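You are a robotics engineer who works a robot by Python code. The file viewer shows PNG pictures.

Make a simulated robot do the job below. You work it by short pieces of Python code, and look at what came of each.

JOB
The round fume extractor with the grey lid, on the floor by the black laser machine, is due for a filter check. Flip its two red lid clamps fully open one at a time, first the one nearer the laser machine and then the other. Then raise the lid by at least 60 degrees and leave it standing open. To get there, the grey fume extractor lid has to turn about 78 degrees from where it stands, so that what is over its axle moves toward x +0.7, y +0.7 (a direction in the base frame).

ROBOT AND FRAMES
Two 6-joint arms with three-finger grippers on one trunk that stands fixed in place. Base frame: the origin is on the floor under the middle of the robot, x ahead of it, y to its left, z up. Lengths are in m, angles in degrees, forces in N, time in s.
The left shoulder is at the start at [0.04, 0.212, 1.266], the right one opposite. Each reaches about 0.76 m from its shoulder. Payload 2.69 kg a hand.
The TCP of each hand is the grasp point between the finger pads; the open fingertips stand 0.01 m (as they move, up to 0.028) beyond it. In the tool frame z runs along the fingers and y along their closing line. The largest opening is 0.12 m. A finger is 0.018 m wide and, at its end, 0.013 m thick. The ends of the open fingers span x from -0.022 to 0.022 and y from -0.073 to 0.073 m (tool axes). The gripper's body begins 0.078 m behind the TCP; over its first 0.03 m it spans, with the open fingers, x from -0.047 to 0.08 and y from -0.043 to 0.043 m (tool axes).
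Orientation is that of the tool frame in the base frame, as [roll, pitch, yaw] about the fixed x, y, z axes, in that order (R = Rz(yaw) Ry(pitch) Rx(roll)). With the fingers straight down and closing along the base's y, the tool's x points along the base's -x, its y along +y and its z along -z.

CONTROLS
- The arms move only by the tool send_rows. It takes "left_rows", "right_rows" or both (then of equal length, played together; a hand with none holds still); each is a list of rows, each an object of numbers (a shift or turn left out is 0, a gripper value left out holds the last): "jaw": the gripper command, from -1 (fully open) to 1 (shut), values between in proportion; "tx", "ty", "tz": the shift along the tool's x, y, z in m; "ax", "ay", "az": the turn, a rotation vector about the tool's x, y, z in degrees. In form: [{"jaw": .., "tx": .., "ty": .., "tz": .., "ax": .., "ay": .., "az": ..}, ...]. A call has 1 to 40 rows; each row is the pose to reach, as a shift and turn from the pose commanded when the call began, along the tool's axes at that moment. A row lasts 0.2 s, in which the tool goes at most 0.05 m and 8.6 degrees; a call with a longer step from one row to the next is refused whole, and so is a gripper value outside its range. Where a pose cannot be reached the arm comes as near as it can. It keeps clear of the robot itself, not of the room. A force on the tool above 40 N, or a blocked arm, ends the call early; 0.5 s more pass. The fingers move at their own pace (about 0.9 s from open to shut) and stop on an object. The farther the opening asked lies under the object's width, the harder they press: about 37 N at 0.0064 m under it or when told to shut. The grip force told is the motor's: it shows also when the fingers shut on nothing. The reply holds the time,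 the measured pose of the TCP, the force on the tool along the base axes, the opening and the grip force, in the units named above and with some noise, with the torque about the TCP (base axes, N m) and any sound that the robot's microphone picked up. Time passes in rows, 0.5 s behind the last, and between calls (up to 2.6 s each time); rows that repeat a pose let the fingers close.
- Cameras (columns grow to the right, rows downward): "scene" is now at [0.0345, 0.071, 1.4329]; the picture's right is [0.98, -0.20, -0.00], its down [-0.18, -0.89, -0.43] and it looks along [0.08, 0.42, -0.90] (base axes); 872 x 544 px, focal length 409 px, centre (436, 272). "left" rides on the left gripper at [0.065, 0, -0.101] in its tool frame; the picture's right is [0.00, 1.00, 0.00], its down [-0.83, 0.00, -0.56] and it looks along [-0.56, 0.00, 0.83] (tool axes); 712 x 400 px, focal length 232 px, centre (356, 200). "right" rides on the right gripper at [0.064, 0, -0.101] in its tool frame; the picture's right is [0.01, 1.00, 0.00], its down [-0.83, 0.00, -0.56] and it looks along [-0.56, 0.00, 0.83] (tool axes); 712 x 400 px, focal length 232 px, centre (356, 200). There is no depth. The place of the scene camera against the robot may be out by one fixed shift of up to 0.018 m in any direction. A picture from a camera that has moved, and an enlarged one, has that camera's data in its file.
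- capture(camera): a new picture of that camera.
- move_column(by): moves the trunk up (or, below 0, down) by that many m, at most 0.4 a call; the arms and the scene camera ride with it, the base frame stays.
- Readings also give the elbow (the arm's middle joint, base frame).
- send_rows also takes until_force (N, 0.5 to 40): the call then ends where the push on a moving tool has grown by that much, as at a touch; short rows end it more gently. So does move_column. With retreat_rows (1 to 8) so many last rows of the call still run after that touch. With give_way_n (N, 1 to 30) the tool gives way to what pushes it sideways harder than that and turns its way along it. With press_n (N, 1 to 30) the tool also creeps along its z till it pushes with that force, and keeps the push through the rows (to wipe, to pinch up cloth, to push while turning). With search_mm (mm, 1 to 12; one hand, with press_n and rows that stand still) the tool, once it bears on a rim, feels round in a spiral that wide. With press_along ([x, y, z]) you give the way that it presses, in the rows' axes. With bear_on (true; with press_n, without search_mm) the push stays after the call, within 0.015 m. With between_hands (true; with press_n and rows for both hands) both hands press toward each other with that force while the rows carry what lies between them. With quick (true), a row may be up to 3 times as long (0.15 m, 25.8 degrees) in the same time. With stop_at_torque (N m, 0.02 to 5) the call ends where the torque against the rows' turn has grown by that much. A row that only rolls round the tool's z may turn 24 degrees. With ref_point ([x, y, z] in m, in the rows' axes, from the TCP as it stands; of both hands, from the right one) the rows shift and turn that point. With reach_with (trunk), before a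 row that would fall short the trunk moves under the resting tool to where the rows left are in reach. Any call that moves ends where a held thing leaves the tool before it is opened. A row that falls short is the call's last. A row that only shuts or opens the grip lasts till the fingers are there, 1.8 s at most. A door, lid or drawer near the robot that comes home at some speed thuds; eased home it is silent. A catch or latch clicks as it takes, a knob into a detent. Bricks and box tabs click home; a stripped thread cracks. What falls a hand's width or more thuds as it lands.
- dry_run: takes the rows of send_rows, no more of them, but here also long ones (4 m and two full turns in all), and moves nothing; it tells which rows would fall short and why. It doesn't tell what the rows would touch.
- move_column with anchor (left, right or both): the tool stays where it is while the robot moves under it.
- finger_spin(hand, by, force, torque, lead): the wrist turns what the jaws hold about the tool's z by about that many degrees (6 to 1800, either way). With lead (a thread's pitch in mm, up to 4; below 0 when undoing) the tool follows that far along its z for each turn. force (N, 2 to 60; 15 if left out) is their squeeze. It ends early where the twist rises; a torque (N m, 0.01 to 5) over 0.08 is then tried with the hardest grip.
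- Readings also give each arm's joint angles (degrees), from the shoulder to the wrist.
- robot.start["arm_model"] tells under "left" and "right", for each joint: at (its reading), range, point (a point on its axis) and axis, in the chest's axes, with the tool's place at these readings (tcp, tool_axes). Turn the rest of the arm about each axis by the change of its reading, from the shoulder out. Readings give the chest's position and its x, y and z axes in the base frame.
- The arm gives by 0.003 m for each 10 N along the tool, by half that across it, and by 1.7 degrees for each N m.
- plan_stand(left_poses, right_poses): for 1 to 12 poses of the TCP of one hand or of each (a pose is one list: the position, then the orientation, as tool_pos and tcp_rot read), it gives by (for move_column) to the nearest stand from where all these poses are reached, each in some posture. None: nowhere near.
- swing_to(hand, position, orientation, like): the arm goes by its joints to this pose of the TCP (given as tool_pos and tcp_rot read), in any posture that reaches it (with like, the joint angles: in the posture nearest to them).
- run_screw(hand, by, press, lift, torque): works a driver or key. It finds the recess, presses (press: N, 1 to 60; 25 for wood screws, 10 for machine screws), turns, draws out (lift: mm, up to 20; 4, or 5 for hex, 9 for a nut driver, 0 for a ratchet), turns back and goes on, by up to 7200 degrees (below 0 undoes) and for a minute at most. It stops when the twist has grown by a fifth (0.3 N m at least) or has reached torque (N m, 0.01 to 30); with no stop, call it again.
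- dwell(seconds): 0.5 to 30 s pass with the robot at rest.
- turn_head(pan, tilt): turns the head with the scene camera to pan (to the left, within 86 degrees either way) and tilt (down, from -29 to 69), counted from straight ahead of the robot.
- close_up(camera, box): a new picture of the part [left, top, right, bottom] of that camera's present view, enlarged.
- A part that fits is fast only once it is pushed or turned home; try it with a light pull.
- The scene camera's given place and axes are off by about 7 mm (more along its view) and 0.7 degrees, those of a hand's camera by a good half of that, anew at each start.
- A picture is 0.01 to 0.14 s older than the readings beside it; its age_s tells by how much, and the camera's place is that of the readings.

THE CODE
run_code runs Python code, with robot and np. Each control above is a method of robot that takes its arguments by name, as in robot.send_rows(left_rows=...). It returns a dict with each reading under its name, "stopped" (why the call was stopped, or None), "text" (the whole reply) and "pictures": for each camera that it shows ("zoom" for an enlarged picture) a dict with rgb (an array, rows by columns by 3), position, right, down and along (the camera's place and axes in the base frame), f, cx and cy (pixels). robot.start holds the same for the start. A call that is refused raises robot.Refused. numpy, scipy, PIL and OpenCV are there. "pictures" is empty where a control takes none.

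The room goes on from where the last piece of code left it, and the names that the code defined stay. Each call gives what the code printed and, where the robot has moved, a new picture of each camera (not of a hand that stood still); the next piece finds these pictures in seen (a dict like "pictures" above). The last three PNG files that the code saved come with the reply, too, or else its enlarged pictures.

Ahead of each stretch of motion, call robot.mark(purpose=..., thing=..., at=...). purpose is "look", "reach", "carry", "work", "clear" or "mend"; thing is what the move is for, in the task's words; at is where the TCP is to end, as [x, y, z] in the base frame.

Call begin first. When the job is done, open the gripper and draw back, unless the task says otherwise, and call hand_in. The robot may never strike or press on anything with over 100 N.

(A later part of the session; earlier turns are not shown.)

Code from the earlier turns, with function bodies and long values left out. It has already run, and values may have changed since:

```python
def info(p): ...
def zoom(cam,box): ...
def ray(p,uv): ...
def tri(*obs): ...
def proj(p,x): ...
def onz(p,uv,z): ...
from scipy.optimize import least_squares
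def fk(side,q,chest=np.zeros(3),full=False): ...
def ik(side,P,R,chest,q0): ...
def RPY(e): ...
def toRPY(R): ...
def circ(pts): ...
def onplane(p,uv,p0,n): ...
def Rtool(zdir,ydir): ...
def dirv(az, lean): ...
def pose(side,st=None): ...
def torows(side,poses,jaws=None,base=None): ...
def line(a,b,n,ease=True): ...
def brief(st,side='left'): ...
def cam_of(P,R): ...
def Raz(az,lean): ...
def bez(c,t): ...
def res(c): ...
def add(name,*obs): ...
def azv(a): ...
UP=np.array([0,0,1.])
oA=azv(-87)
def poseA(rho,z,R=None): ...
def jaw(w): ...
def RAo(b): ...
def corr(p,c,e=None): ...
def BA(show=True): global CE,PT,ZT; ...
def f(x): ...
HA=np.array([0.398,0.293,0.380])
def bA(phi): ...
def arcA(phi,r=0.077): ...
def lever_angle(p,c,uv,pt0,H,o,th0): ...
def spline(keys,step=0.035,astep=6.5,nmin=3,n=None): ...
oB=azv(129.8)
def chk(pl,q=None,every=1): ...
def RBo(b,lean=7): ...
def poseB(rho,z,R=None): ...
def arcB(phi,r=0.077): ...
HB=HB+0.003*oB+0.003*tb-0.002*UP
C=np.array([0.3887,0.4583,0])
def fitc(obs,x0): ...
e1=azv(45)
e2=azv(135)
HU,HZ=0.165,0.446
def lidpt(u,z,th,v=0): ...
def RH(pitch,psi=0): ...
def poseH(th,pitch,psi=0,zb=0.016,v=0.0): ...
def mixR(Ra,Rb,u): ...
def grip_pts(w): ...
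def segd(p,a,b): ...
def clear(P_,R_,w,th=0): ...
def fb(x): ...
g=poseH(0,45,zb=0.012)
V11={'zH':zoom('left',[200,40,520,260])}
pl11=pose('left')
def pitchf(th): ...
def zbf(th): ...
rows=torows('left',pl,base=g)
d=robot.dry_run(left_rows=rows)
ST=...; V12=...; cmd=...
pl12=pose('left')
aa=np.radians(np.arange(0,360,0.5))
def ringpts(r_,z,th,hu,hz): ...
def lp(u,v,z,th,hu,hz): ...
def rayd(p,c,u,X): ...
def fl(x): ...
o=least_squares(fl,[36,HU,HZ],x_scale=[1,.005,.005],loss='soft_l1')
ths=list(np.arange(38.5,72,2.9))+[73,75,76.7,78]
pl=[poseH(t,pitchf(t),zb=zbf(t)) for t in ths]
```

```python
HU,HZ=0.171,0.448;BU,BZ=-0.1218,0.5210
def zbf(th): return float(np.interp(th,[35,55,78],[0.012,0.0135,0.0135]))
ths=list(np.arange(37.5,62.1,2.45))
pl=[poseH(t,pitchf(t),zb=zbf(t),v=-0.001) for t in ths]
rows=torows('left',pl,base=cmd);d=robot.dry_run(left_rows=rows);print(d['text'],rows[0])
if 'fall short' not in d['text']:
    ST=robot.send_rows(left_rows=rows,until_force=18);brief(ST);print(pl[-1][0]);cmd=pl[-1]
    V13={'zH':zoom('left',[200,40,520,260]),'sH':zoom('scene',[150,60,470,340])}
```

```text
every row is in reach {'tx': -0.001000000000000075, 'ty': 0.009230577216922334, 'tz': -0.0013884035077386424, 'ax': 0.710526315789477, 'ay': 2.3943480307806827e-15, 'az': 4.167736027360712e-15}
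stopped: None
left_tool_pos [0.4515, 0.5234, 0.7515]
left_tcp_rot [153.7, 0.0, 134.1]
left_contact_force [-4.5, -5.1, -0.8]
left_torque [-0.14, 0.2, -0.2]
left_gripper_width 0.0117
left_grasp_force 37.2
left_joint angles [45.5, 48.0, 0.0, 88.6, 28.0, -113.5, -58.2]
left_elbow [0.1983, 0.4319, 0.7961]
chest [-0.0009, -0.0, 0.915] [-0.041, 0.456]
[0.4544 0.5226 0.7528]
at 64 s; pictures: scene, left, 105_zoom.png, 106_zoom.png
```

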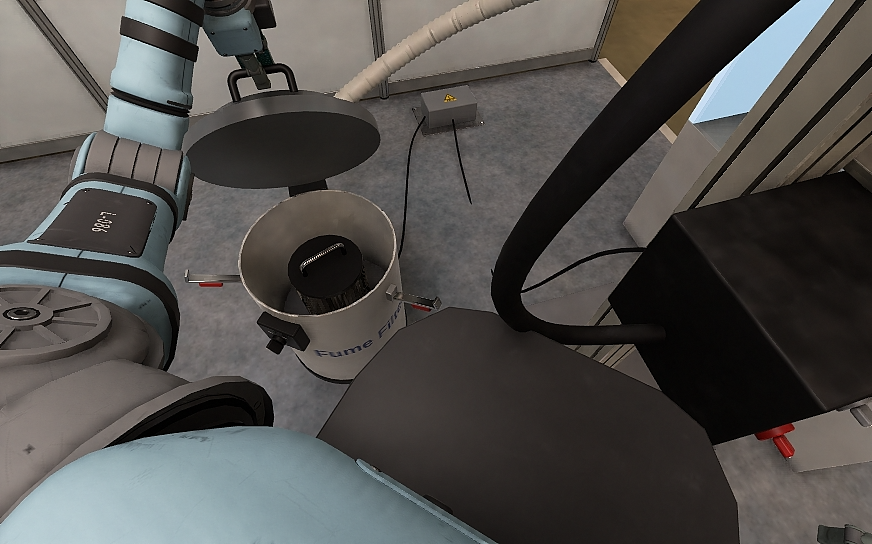

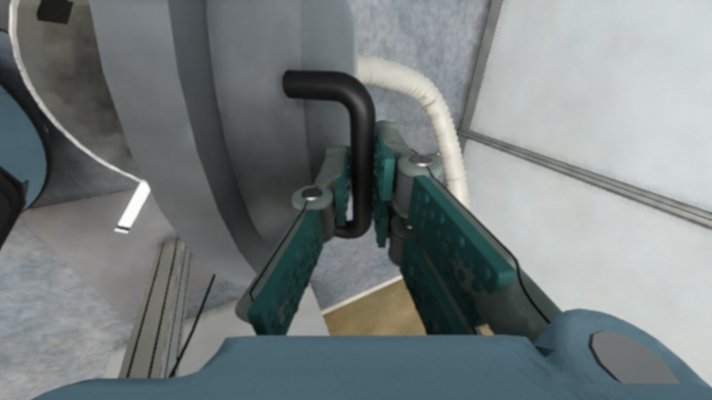

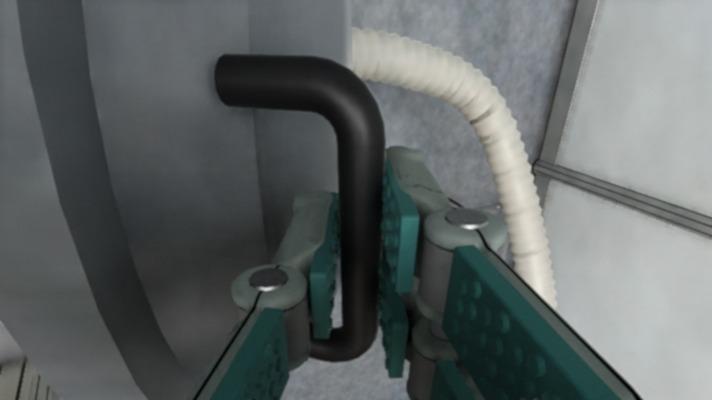

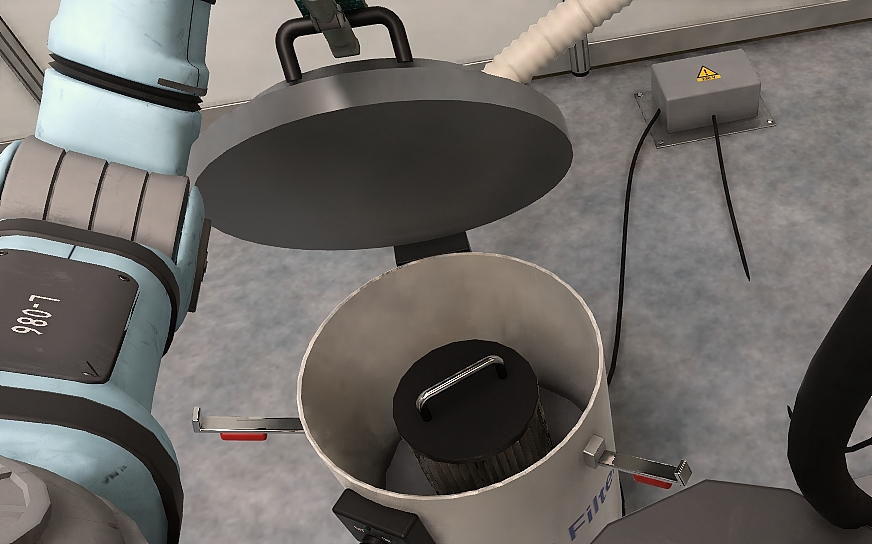

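```python
V13.update(dict(seen));pl13=pose('left')
def fl2(x):
    out=[]
    for p,c,r_,z,us in [(V13['sH'],'s',.157,.446,[(196,185),(240,143),(330,111),(430,100),(520,110),(565,135),(572,160),(540,197),(470,229),(380,247),(300,248),(230,234)]),(V13['left'],'l',.157,.446,[(95,30),(125,145),(165,212)]),(V13['left'],'l',.157,.472,[(172,30),(196,155),(240,250)])]:
        X=ringpts(r_,z,*x);out+=[rayd(p,c,u,X) for u in us]
    out.append(rayd(V13['zH'],'l',(224,80),lp(-.117,.039,.4955,*x)))
    return out
o=least_squares(fl2,[62,HU,HZ],x_scale=[1,.005,.005],loss='soft_l1');print(o.x,np.round(o.fun,1))
o2=least_squares(lambda x:fl([x[0],x[2],x[3]])+fl2(x[1:]),[35,62,HU,HZ],x_scale=[1,1,.005,.005],loss='soft_l1');print(o2.x)
for P_,R_ in (pl11,pl12,pl13):
    t=P_+R_[:,2]*0.012-C;u,z=t@e1,t[2]
    print(round(u,4),round(z,4),[(round(np.hypot(u-a,z-b),4),round(np.degrees(np.arctan2(z-b,a-u)),1)) for a,b in [(HU,HZ),o.x[1:],o2.x[2:]]])
```

```text
[61.09    0.1719  0.4538] [1.  0.3 0.7 0.4 0.4 0.3 0.  0.4 0.5 0.4 0.7 0.6 1.6 0.4 1.5 0.4 1.5 0.6
 1.4]
[35.0452 61.0913  0.172   0.4539]
-0.1221 0.5203 [(np.float64(0.3019), np.float64(13.9)), (np.float64(0.3015), np.float64(12.7)), (np.float64(0.3015), np.float64(12.7))]
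-0.0246 0.678 [(np.float64(0.302), np.float64(49.6)), (np.float64(0.2982), np.float64(48.8)), (np.float64(0.2981), np.float64(48.7))]
0.0958 0.7407 [(np.float64(0.3023), np.float64(75.6)), (np.float64(0.2969), np.float64(75.1)), (np.float64(0.2968), np.float64(75.1))]
at 64 s; pictures: none, as the robot has not moved
```

```python
ths=[64.3,66.7,69.1,71.5,73.8,75.8,77.4,78.7]
pl=[poseH(t,float(np.interp(t,[62,70,78.7],[63.2,67.5,70.5])),zb=0.0135,v=0.0) for t in ths]
chk(pl,every=3)
rows=torows('left',pl,base=cmd);d=robot.dry_run(left_rows=rows);print(d['text'])
if 'fall short' not in d['text']:
    ST=robot.send_rows(left_rows=rows,until_force=15);print(ST['text']);print(pl[-1][0]);cmd=pl[-1]
    V14={'zH':zoom('left',[200,40,520,260]),'sH':zoom('scene',[150,20,470,300])}
```

```text
1 [0.462 0.532 0.756] [  50.   46.    0.   83.   24. -113.  -62.] 0.0 [0.213 0.423 0.803]
4 [0.489 0.559 0.761] [  63.   41.    0.   60.   14. -107.  -73.] 0.0 [0.249 0.406 0.841]
7 [0.512 0.581 0.762] [ 80.  38.   0.  31.   3. -93. -81.] 0.0 [0.271 0.393 0.901]
8 [0.516 0.586 0.762] [ 91.  37.   0.  12.  -3. -83. -82.] 0.6 [0.273 0.389 0.945]
every row is in reach
time_s: 68.0
left_tool_pos: [0.5145, 0.5852, 0.7615]
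left_tcp_rot: [160.8, 0.3, 134.0]
left_contact_force: [-3.0, -1.2, -2.0]
left_torque: [-0.05, 0.08, -0.26]
left_gripper_width: 0.0117
left_grasp_force: 36.4
left_joint angles: [91.0, 37.4, 0.0, 11.9, -2.5, -83.7, -83.5]
left_elbow: [0.2716, 0.39, 0.945]
right_tool_pos: [0.2814, -0.4213, 0.537]
right_tcp_rot: [-180.0, 4.9, 180.0]
right_contact_force: [0.3, 0.3, -0.7]
right_torque: [-0.04, -0.01, -0.01]
right_gripper_width: 0.1198
right_grasp_force: 0.1
right_joint angles: [-16.9, 67.8, 0.0, 112.8, 61.4, -78.1, 21.6]
right_elbow: [0.0362, -0.4816, 0.7984]
left joints allow a turn about the tool's z of: [0.0, -10.0]
trunk travel left (down, up): [-0.041, 0.456]
chest position: [0.0004, 0.0005, 0.9129]
chest axes: [[1.0, 0.0005, 0.0002], [-0.0005, 1.0, -0.0002], [-0.0002, 0.0002, 1.0]]
head pan, tilt: [27.9, 58.0]
[0.5165 0.5861 0.7622]
at 68 s; pictures: scene, left, 110_zoom.png, 111_zoom.png
```

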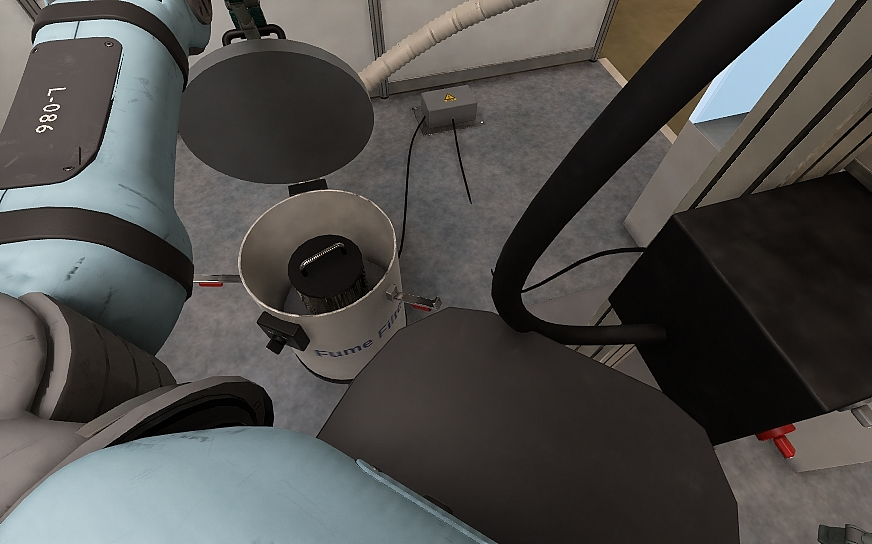

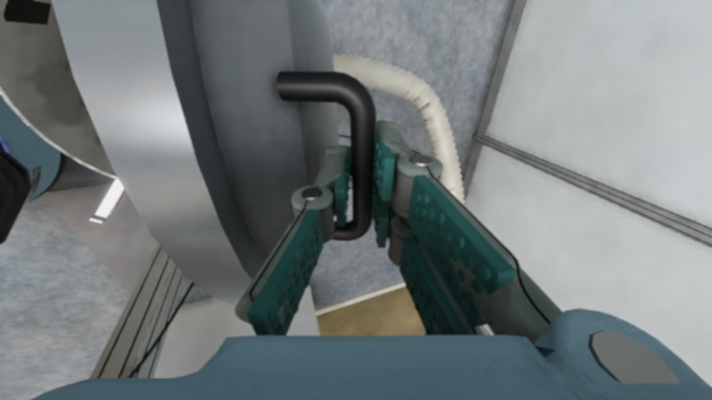

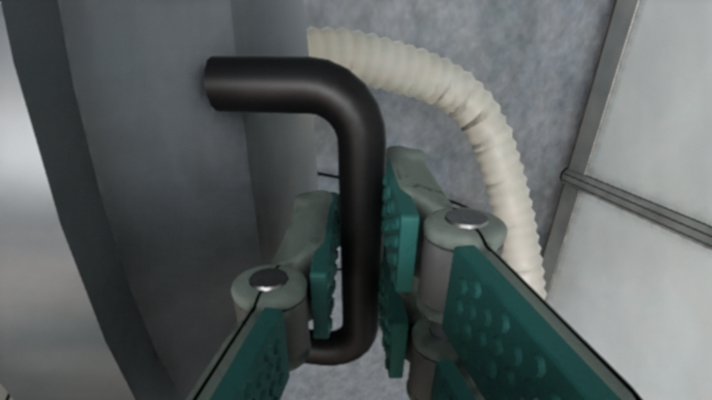

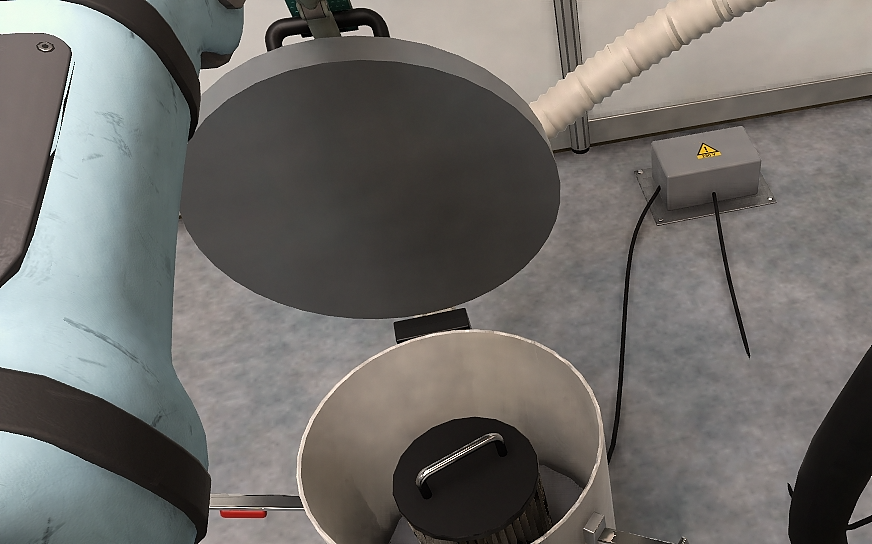

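```python
V14.update(dict(seen))
def lidangle(p,us): 
    o=least_squares(lambda x:[rayd(p,'s',u,ringpts(.157,.446,x[0],.172,.4538)) for u in us],[77.],diff_step=1e-3);return o.x,np.round(o.fun,1)
print(lidangle(V14['sH'],[(240,88),(300,65),(370,60),(450,74),(520,112),(559,180),(535,250),(470,299),(370,319),(280,304),(205,258)]))
P,R=cmd
keys=[(P-0.035*R[:,2],R),(C+e1*0.14+UP*0.85,RH(58)),(C+e1*0.07+e2*0.015+UP*0.89,RH(45)),(C+e1*0.0+e2*0.03+UP*0.895,RH(36))]
pl=[(P,R),(P-0.006*R[:,2],R),(P-0.019*R[:,2],R),keys[0]]+spline(keys,step=0.03)
ws=[0.018]*7+list(np.linspace(0.03,0.12,len(pl)-7))
chk(pl,q=[75,39,0,39,6,-95,-79]);print([clear(*p,w,78) for p,w in zip(pl,ws)])
rows=torows('left',pl,[jaw(w) for w in ws],base=cmd);print(robot.dry_run(left_rows=rows)['text'])
```

```text
(array([77.8315]), array([1.5, 1.4, 0.3, 0.9, 0.4, 0.5, 2.5, 0.6, 1.9, 2.1, 2.1]))
1 [0.516 0.586 0.762] [ 91.  37.   0.  12.  -3. -83. -82.] 0.6 [0.273 0.389 0.945]
2 [0.515 0.585 0.768] [ 90.  37.   0.  15.  -3. -85. -82.] 0.0 [0.273 0.389 0.941]
3 [0.512 0.582 0.78 ] [ 86.  37.   0.  24.  -1. -92. -82.] 0.0 [0.274 0.39  0.927]
4 [0.508 0.578 0.795] [ 86.  37.   0.  29.  -0. -96. -82.] 0.0 [0.273 0.39  0.925]
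5 [0.505 0.573 0.811] [  79.   38.    0.   44.    4. -103.  -80.] 0.0 [0.27  0.394 0.898]
6 [0.498 0.566 0.832] [  74.   40.    0.   58.    7. -108.  -78.] 0.0 [0.264 0.4   0.878]
7 [0.487 0.557 0.851] [  69.   41.    0.   72.    9. -113.  -74.] 0.0 [0.254 0.406 0.861]
8 [0.469 0.544 0.87 ] [  62.   46.    0.   87.   17. -115.  -68.] 5.5 [0.232 0.423 0.843]
9 [0.445 0.529 0.885] [  54.   54.    0.  102.   28. -115.  -58.] 10.5 [0.195 0.45  0.836]
10 [0.421 0.514 0.891] [  48.   61.    0.  113.   36. -115.  -48.] 9.8 [0.163 0.469 0.841]
11 [0.4   0.5   0.893] [  44.   67.    0.  121.   41. -115.  -39.] 7.5 [0.138 0.482 0.851]
12 [0.381 0.488 0.895] [  40.   72.    0.  128.   45. -115.  -31.] 5.3 [0.118 0.492 0.864]
13 [0.367 0.48  0.895] [  38.   76.    0.  133.   47. -115.  -26.] 3.6 [0.104 0.497 0.876]
[(-0.0, 0.003), (0.001, 0.004), (0.005, 0.002), (0.017, 0.016), (0.027, 0.032), (0.032, 0.054), (0.045, 0.077), (0.06, 0.103), (0.075, 0.13), (0.088, 0.152), (0.103, 0.173), (0.119, 0.191), (0.132, 0.206)]
left hand would fall short: row 8, 9, 10, 11, 12, 13 (row 8: joint 5 at its end (1 is at the shoulder); short by 0.011 m and 2.0 degrees; another posture of the arm reaches the last pose; with reach_with the robot looks for a place from which the rows are in reach)
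at 68 s; pictures: scene
```

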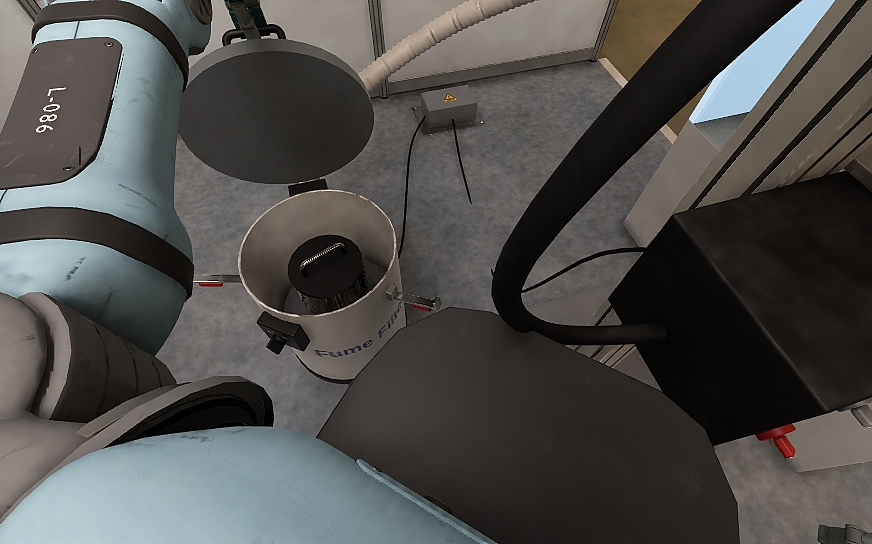

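```python
keys=[(P-0.035*R[:,2],R),(C+e1*0.14+UP*0.848,RH(55)),(C+e1*0.07+e2*0.012+UP*0.875,RH(39)),(C+e1*0.0+e2*0.02+UP*0.878,RH(30))]
robot.mark(purpose='clear',thing='grey fume extractor lid',at=[float(v) for v in keys[-1][0]])
ST=robot.send_rows(left_rows=[{'jaw':jaw(0.018)}]);brief(ST)
V15={'zH':zoom('left',[200,40,520,260]),'sH':zoom('scene',[150,20,470,300])}
```

```text
stopped: None
left_tool_pos [0.5158, 0.5852, 0.763]
left_tcp_rot [160.5, 0.3, 134.3]
left_contact_force [0.0, 0.1, -0.3]
left_torque [0.0, 0.02, 0.0]
left_gripper_width 0.018
left_grasp_force 0.0
left_joint angles [91.0, 37.3, 0.0, 12.1, -2.6, -83.6, -83.2]
left_elbow [0.2746, 0.3921, 0.9439]
chest [0.0007, 0.0003, 0.9127] [-0.041, 0.456]
at 69 s; pictures: scene, left, 116_zoom.png, 117_zoom.png
```

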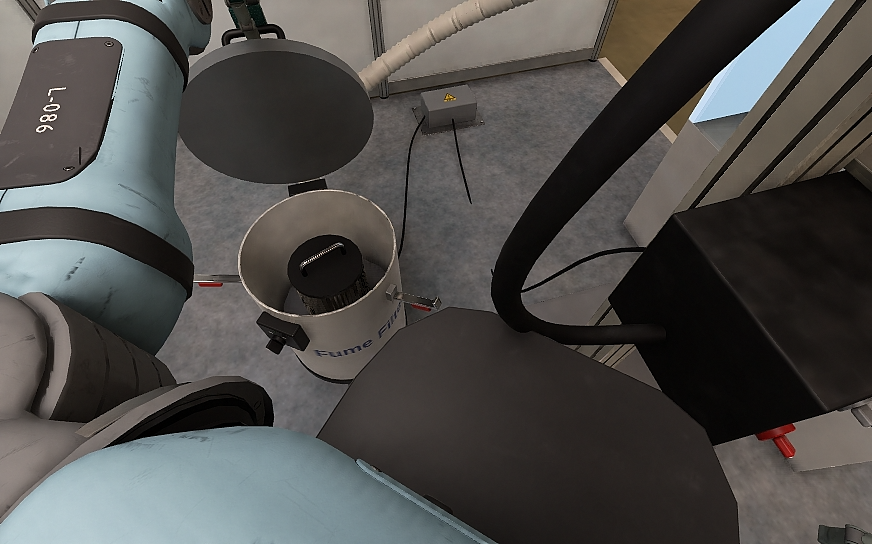

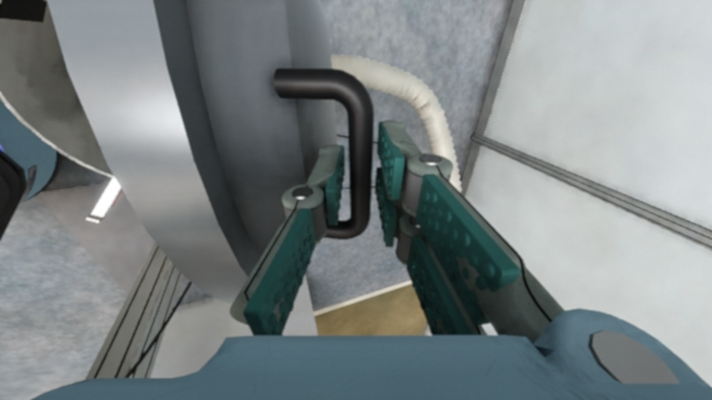

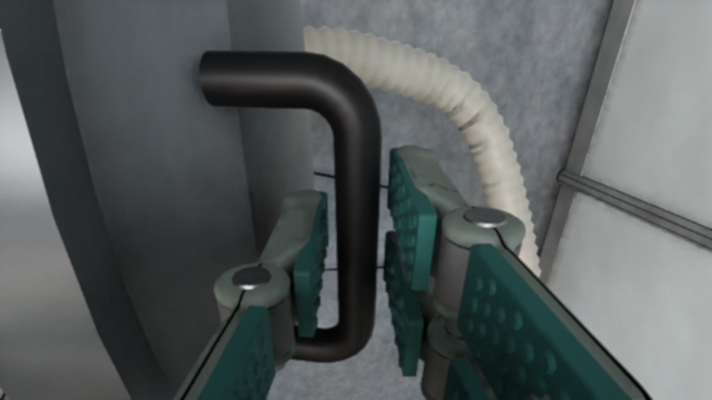

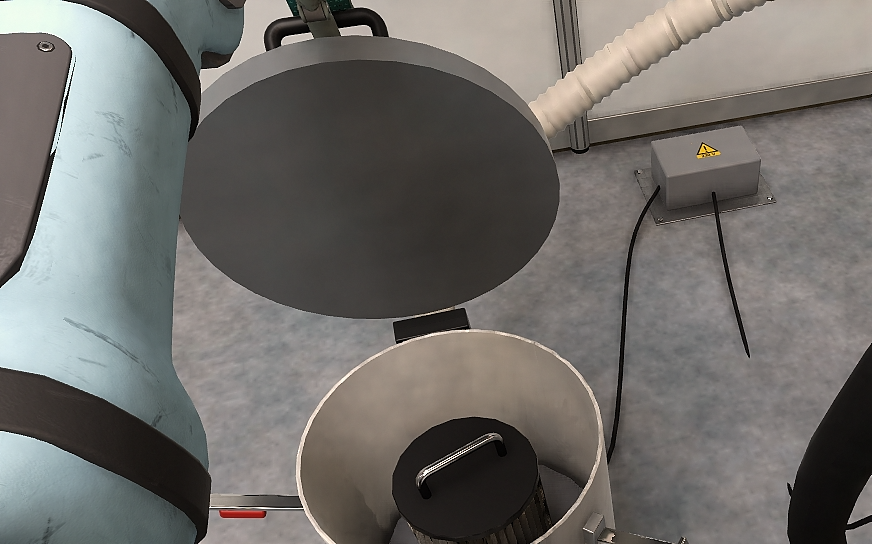

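```python
pl=[(P-0.005*R[:,2],R),(P-0.012*R[:,2],R),(P-0.022*R[:,2],R),keys[0]]+spline(keys,step=0.03)
ws=[0.018]*6+list(np.linspace(0.03,0.12,len(pl)-6))
chk(pl,q=[75,39,0,39,6,-95,-79],every=2);print([clear(*p,w,78) for p,w in zip(pl,ws)])
rows=torows('left',pl,[jaw(w) for w in ws],base=cmd);d=robot.dry_run(left_rows=rows);print(d['text'])
if 'fall short' not in d['text']:
    ST=robot.send_rows(left_rows=rows);print(ST['text'])
    V16={'sH':zoom('scene',[150,20,470,300]),'sC':zoom('scene',[160,210,460,390])}
```

```text
1 [0.515 0.585 0.767] [ 91.  37.   0.  12.  -3. -84. -82.] 0.0 [0.273 0.389 0.947]
3 [0.511 0.581 0.783] [ 86.  37.   0.  25.  -0. -93. -82.] 0.0 [0.274 0.39  0.926]
5 [0.506 0.575 0.809] [  79.   38.    0.   43.    3. -102.  -80.] 0.0 [0.27  0.394 0.899]
7 [0.491 0.56  0.844] [  67.   42.    0.   72.   10. -111.  -74.] 0.0 [0.251 0.408 0.855]
9 [0.449 0.53  0.87 ] [  52.   51.    0.  104.   21. -115.  -58.] 1.1 [0.201 0.44  0.822]
11 [0.404 0.497 0.877] [  38.   64.    0.  126.   31. -115.  -39.] 1.0 [0.142 0.474 0.829]
13 [0.375 0.472 0.878] [  31.   72.    0.  138.   36. -115.  -25.] 1.2 [0.11  0.491 0.852]
[(0.001, 0.004), (0.002, -0.0), (0.007, 0.004), (0.017, 0.016), (0.029, 0.029), (0.031, 0.048), (0.035, 0.068), (0.044, 0.089), (0.056, 0.115), (0.07, 0.138), (0.087, 0.159), (0.104, 0.178), (0.117, 0.193)]
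every row is in reach
time_s: 71.9
left_tool_pos: [0.3737, 0.475, 0.8769]
left_tcp_rot: [120.0, 0.3, 134.7]
left_contact_force: [-1.2, 0.5, 0.3]
left_torque: [0.01, -0.03, 0.04]
left_gripper_width: 0.1203
left_grasp_force: 0.1
left_joint angles: [30.0, 74.4, 0.0, 138.2, 36.8, -113.3, -22.5]
left_elbow: [0.1037, 0.4942, 0.8604]
right_tool_pos: [0.2812, -0.4215, 0.5367]
right_tcp_rot: [-180.0, 4.9, 179.9]
right_contact_force: [-0.1, -0.5, 0.2]
right_torque: [0.01, 0.01, 0.0]
right_gripper_width: 0.1198
right_grasp_force: 0.0
right_joint angles: [-16.8, 67.4, 0.0, 112.6, 61.1, -78.3, 21.4]
right_elbow: [0.0319, -0.4843, 0.7987]
left joints allow a turn about the tool's z of: [150.0, -190.0]
trunk travel left (down, up): [-0.041, 0.456]
chest position: [0.0005, -0.001, 0.9152]
chest axes: [[1.0, 0.0, -0.0003], [0.0, 1.0, -0.0001], [0.0003, 0.0001, 1.0]]
head pan, tilt: [27.9, 58.0]
at 72 s; pictures: scene, left, 121_zoom.png, 122_zoom.png
```

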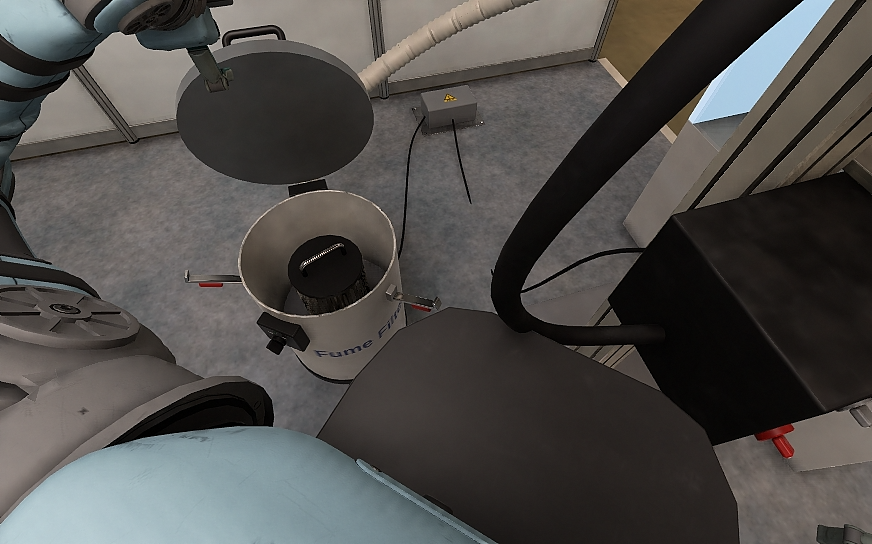

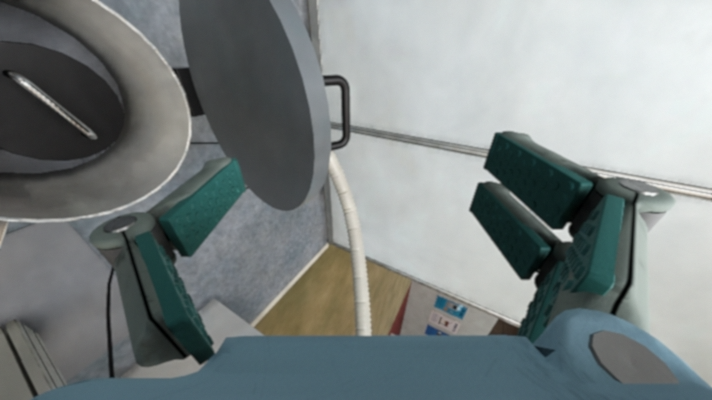

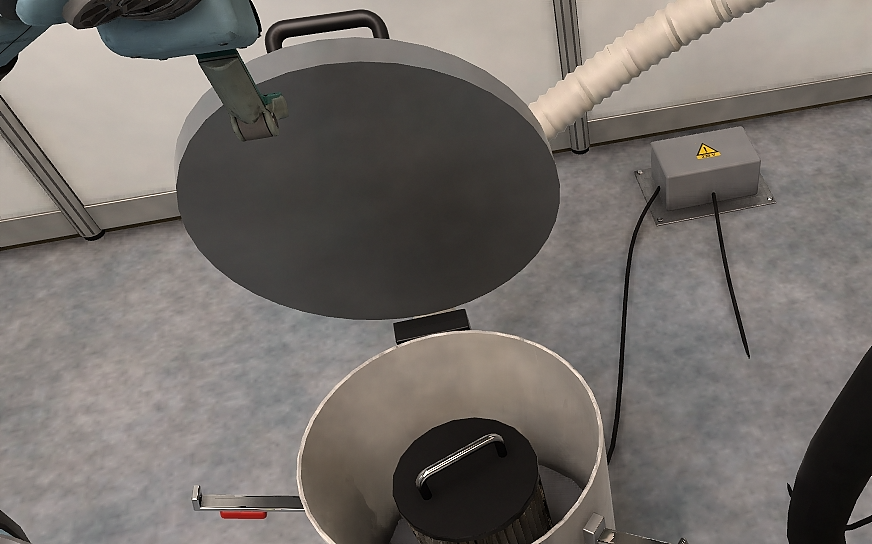

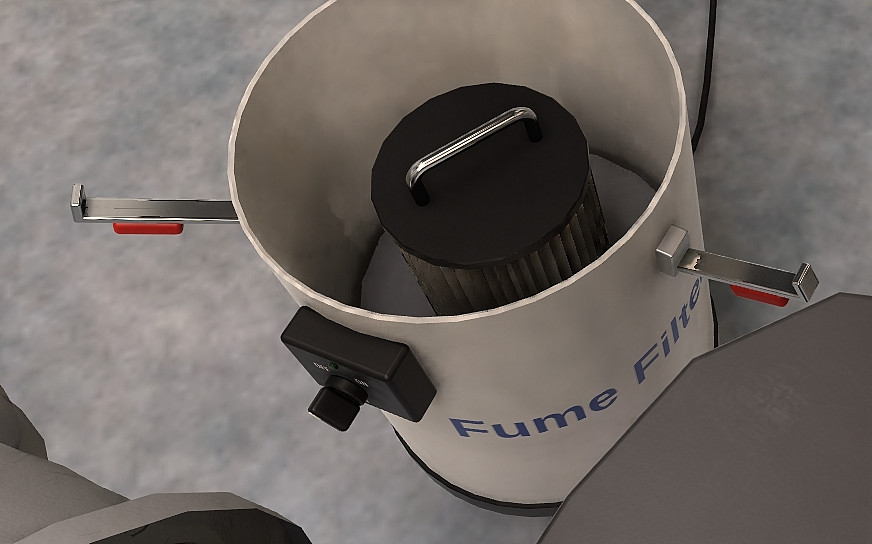

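```python
print('lid',lidangle(V16['sH'],[(300,67),(370,62),(450,76),(520,114),(559,181),(535,251),(470,300),(370,320),(280,305),(205,259),(177,190)]))
print('A',lever_angle(V16['sC'],'s',(807,302),PT['Aon'],HA,oA,16.4),'B',lever_angle(V16['sC'],'s',(75,221),PT['Bon'],HB,oB,17))
print('drum bracket',proj(corr(V16['sC'],'s'),PT['Abr']))
```

```text
lid (array([77.7203]), array([1.6, 0.1, 0.8, 0.3, 0.1, 2.3, 0.6, 1.9, 1.9, 1.8, 0.6]))
A [ 0.3 70.4] B [ 2.3 70.5]
drum bracket [671.8325 255.0671]
at 72 s; pictures: none, as the robot has not moved
```

Request:
hand_in()

```text
Handed in.
```

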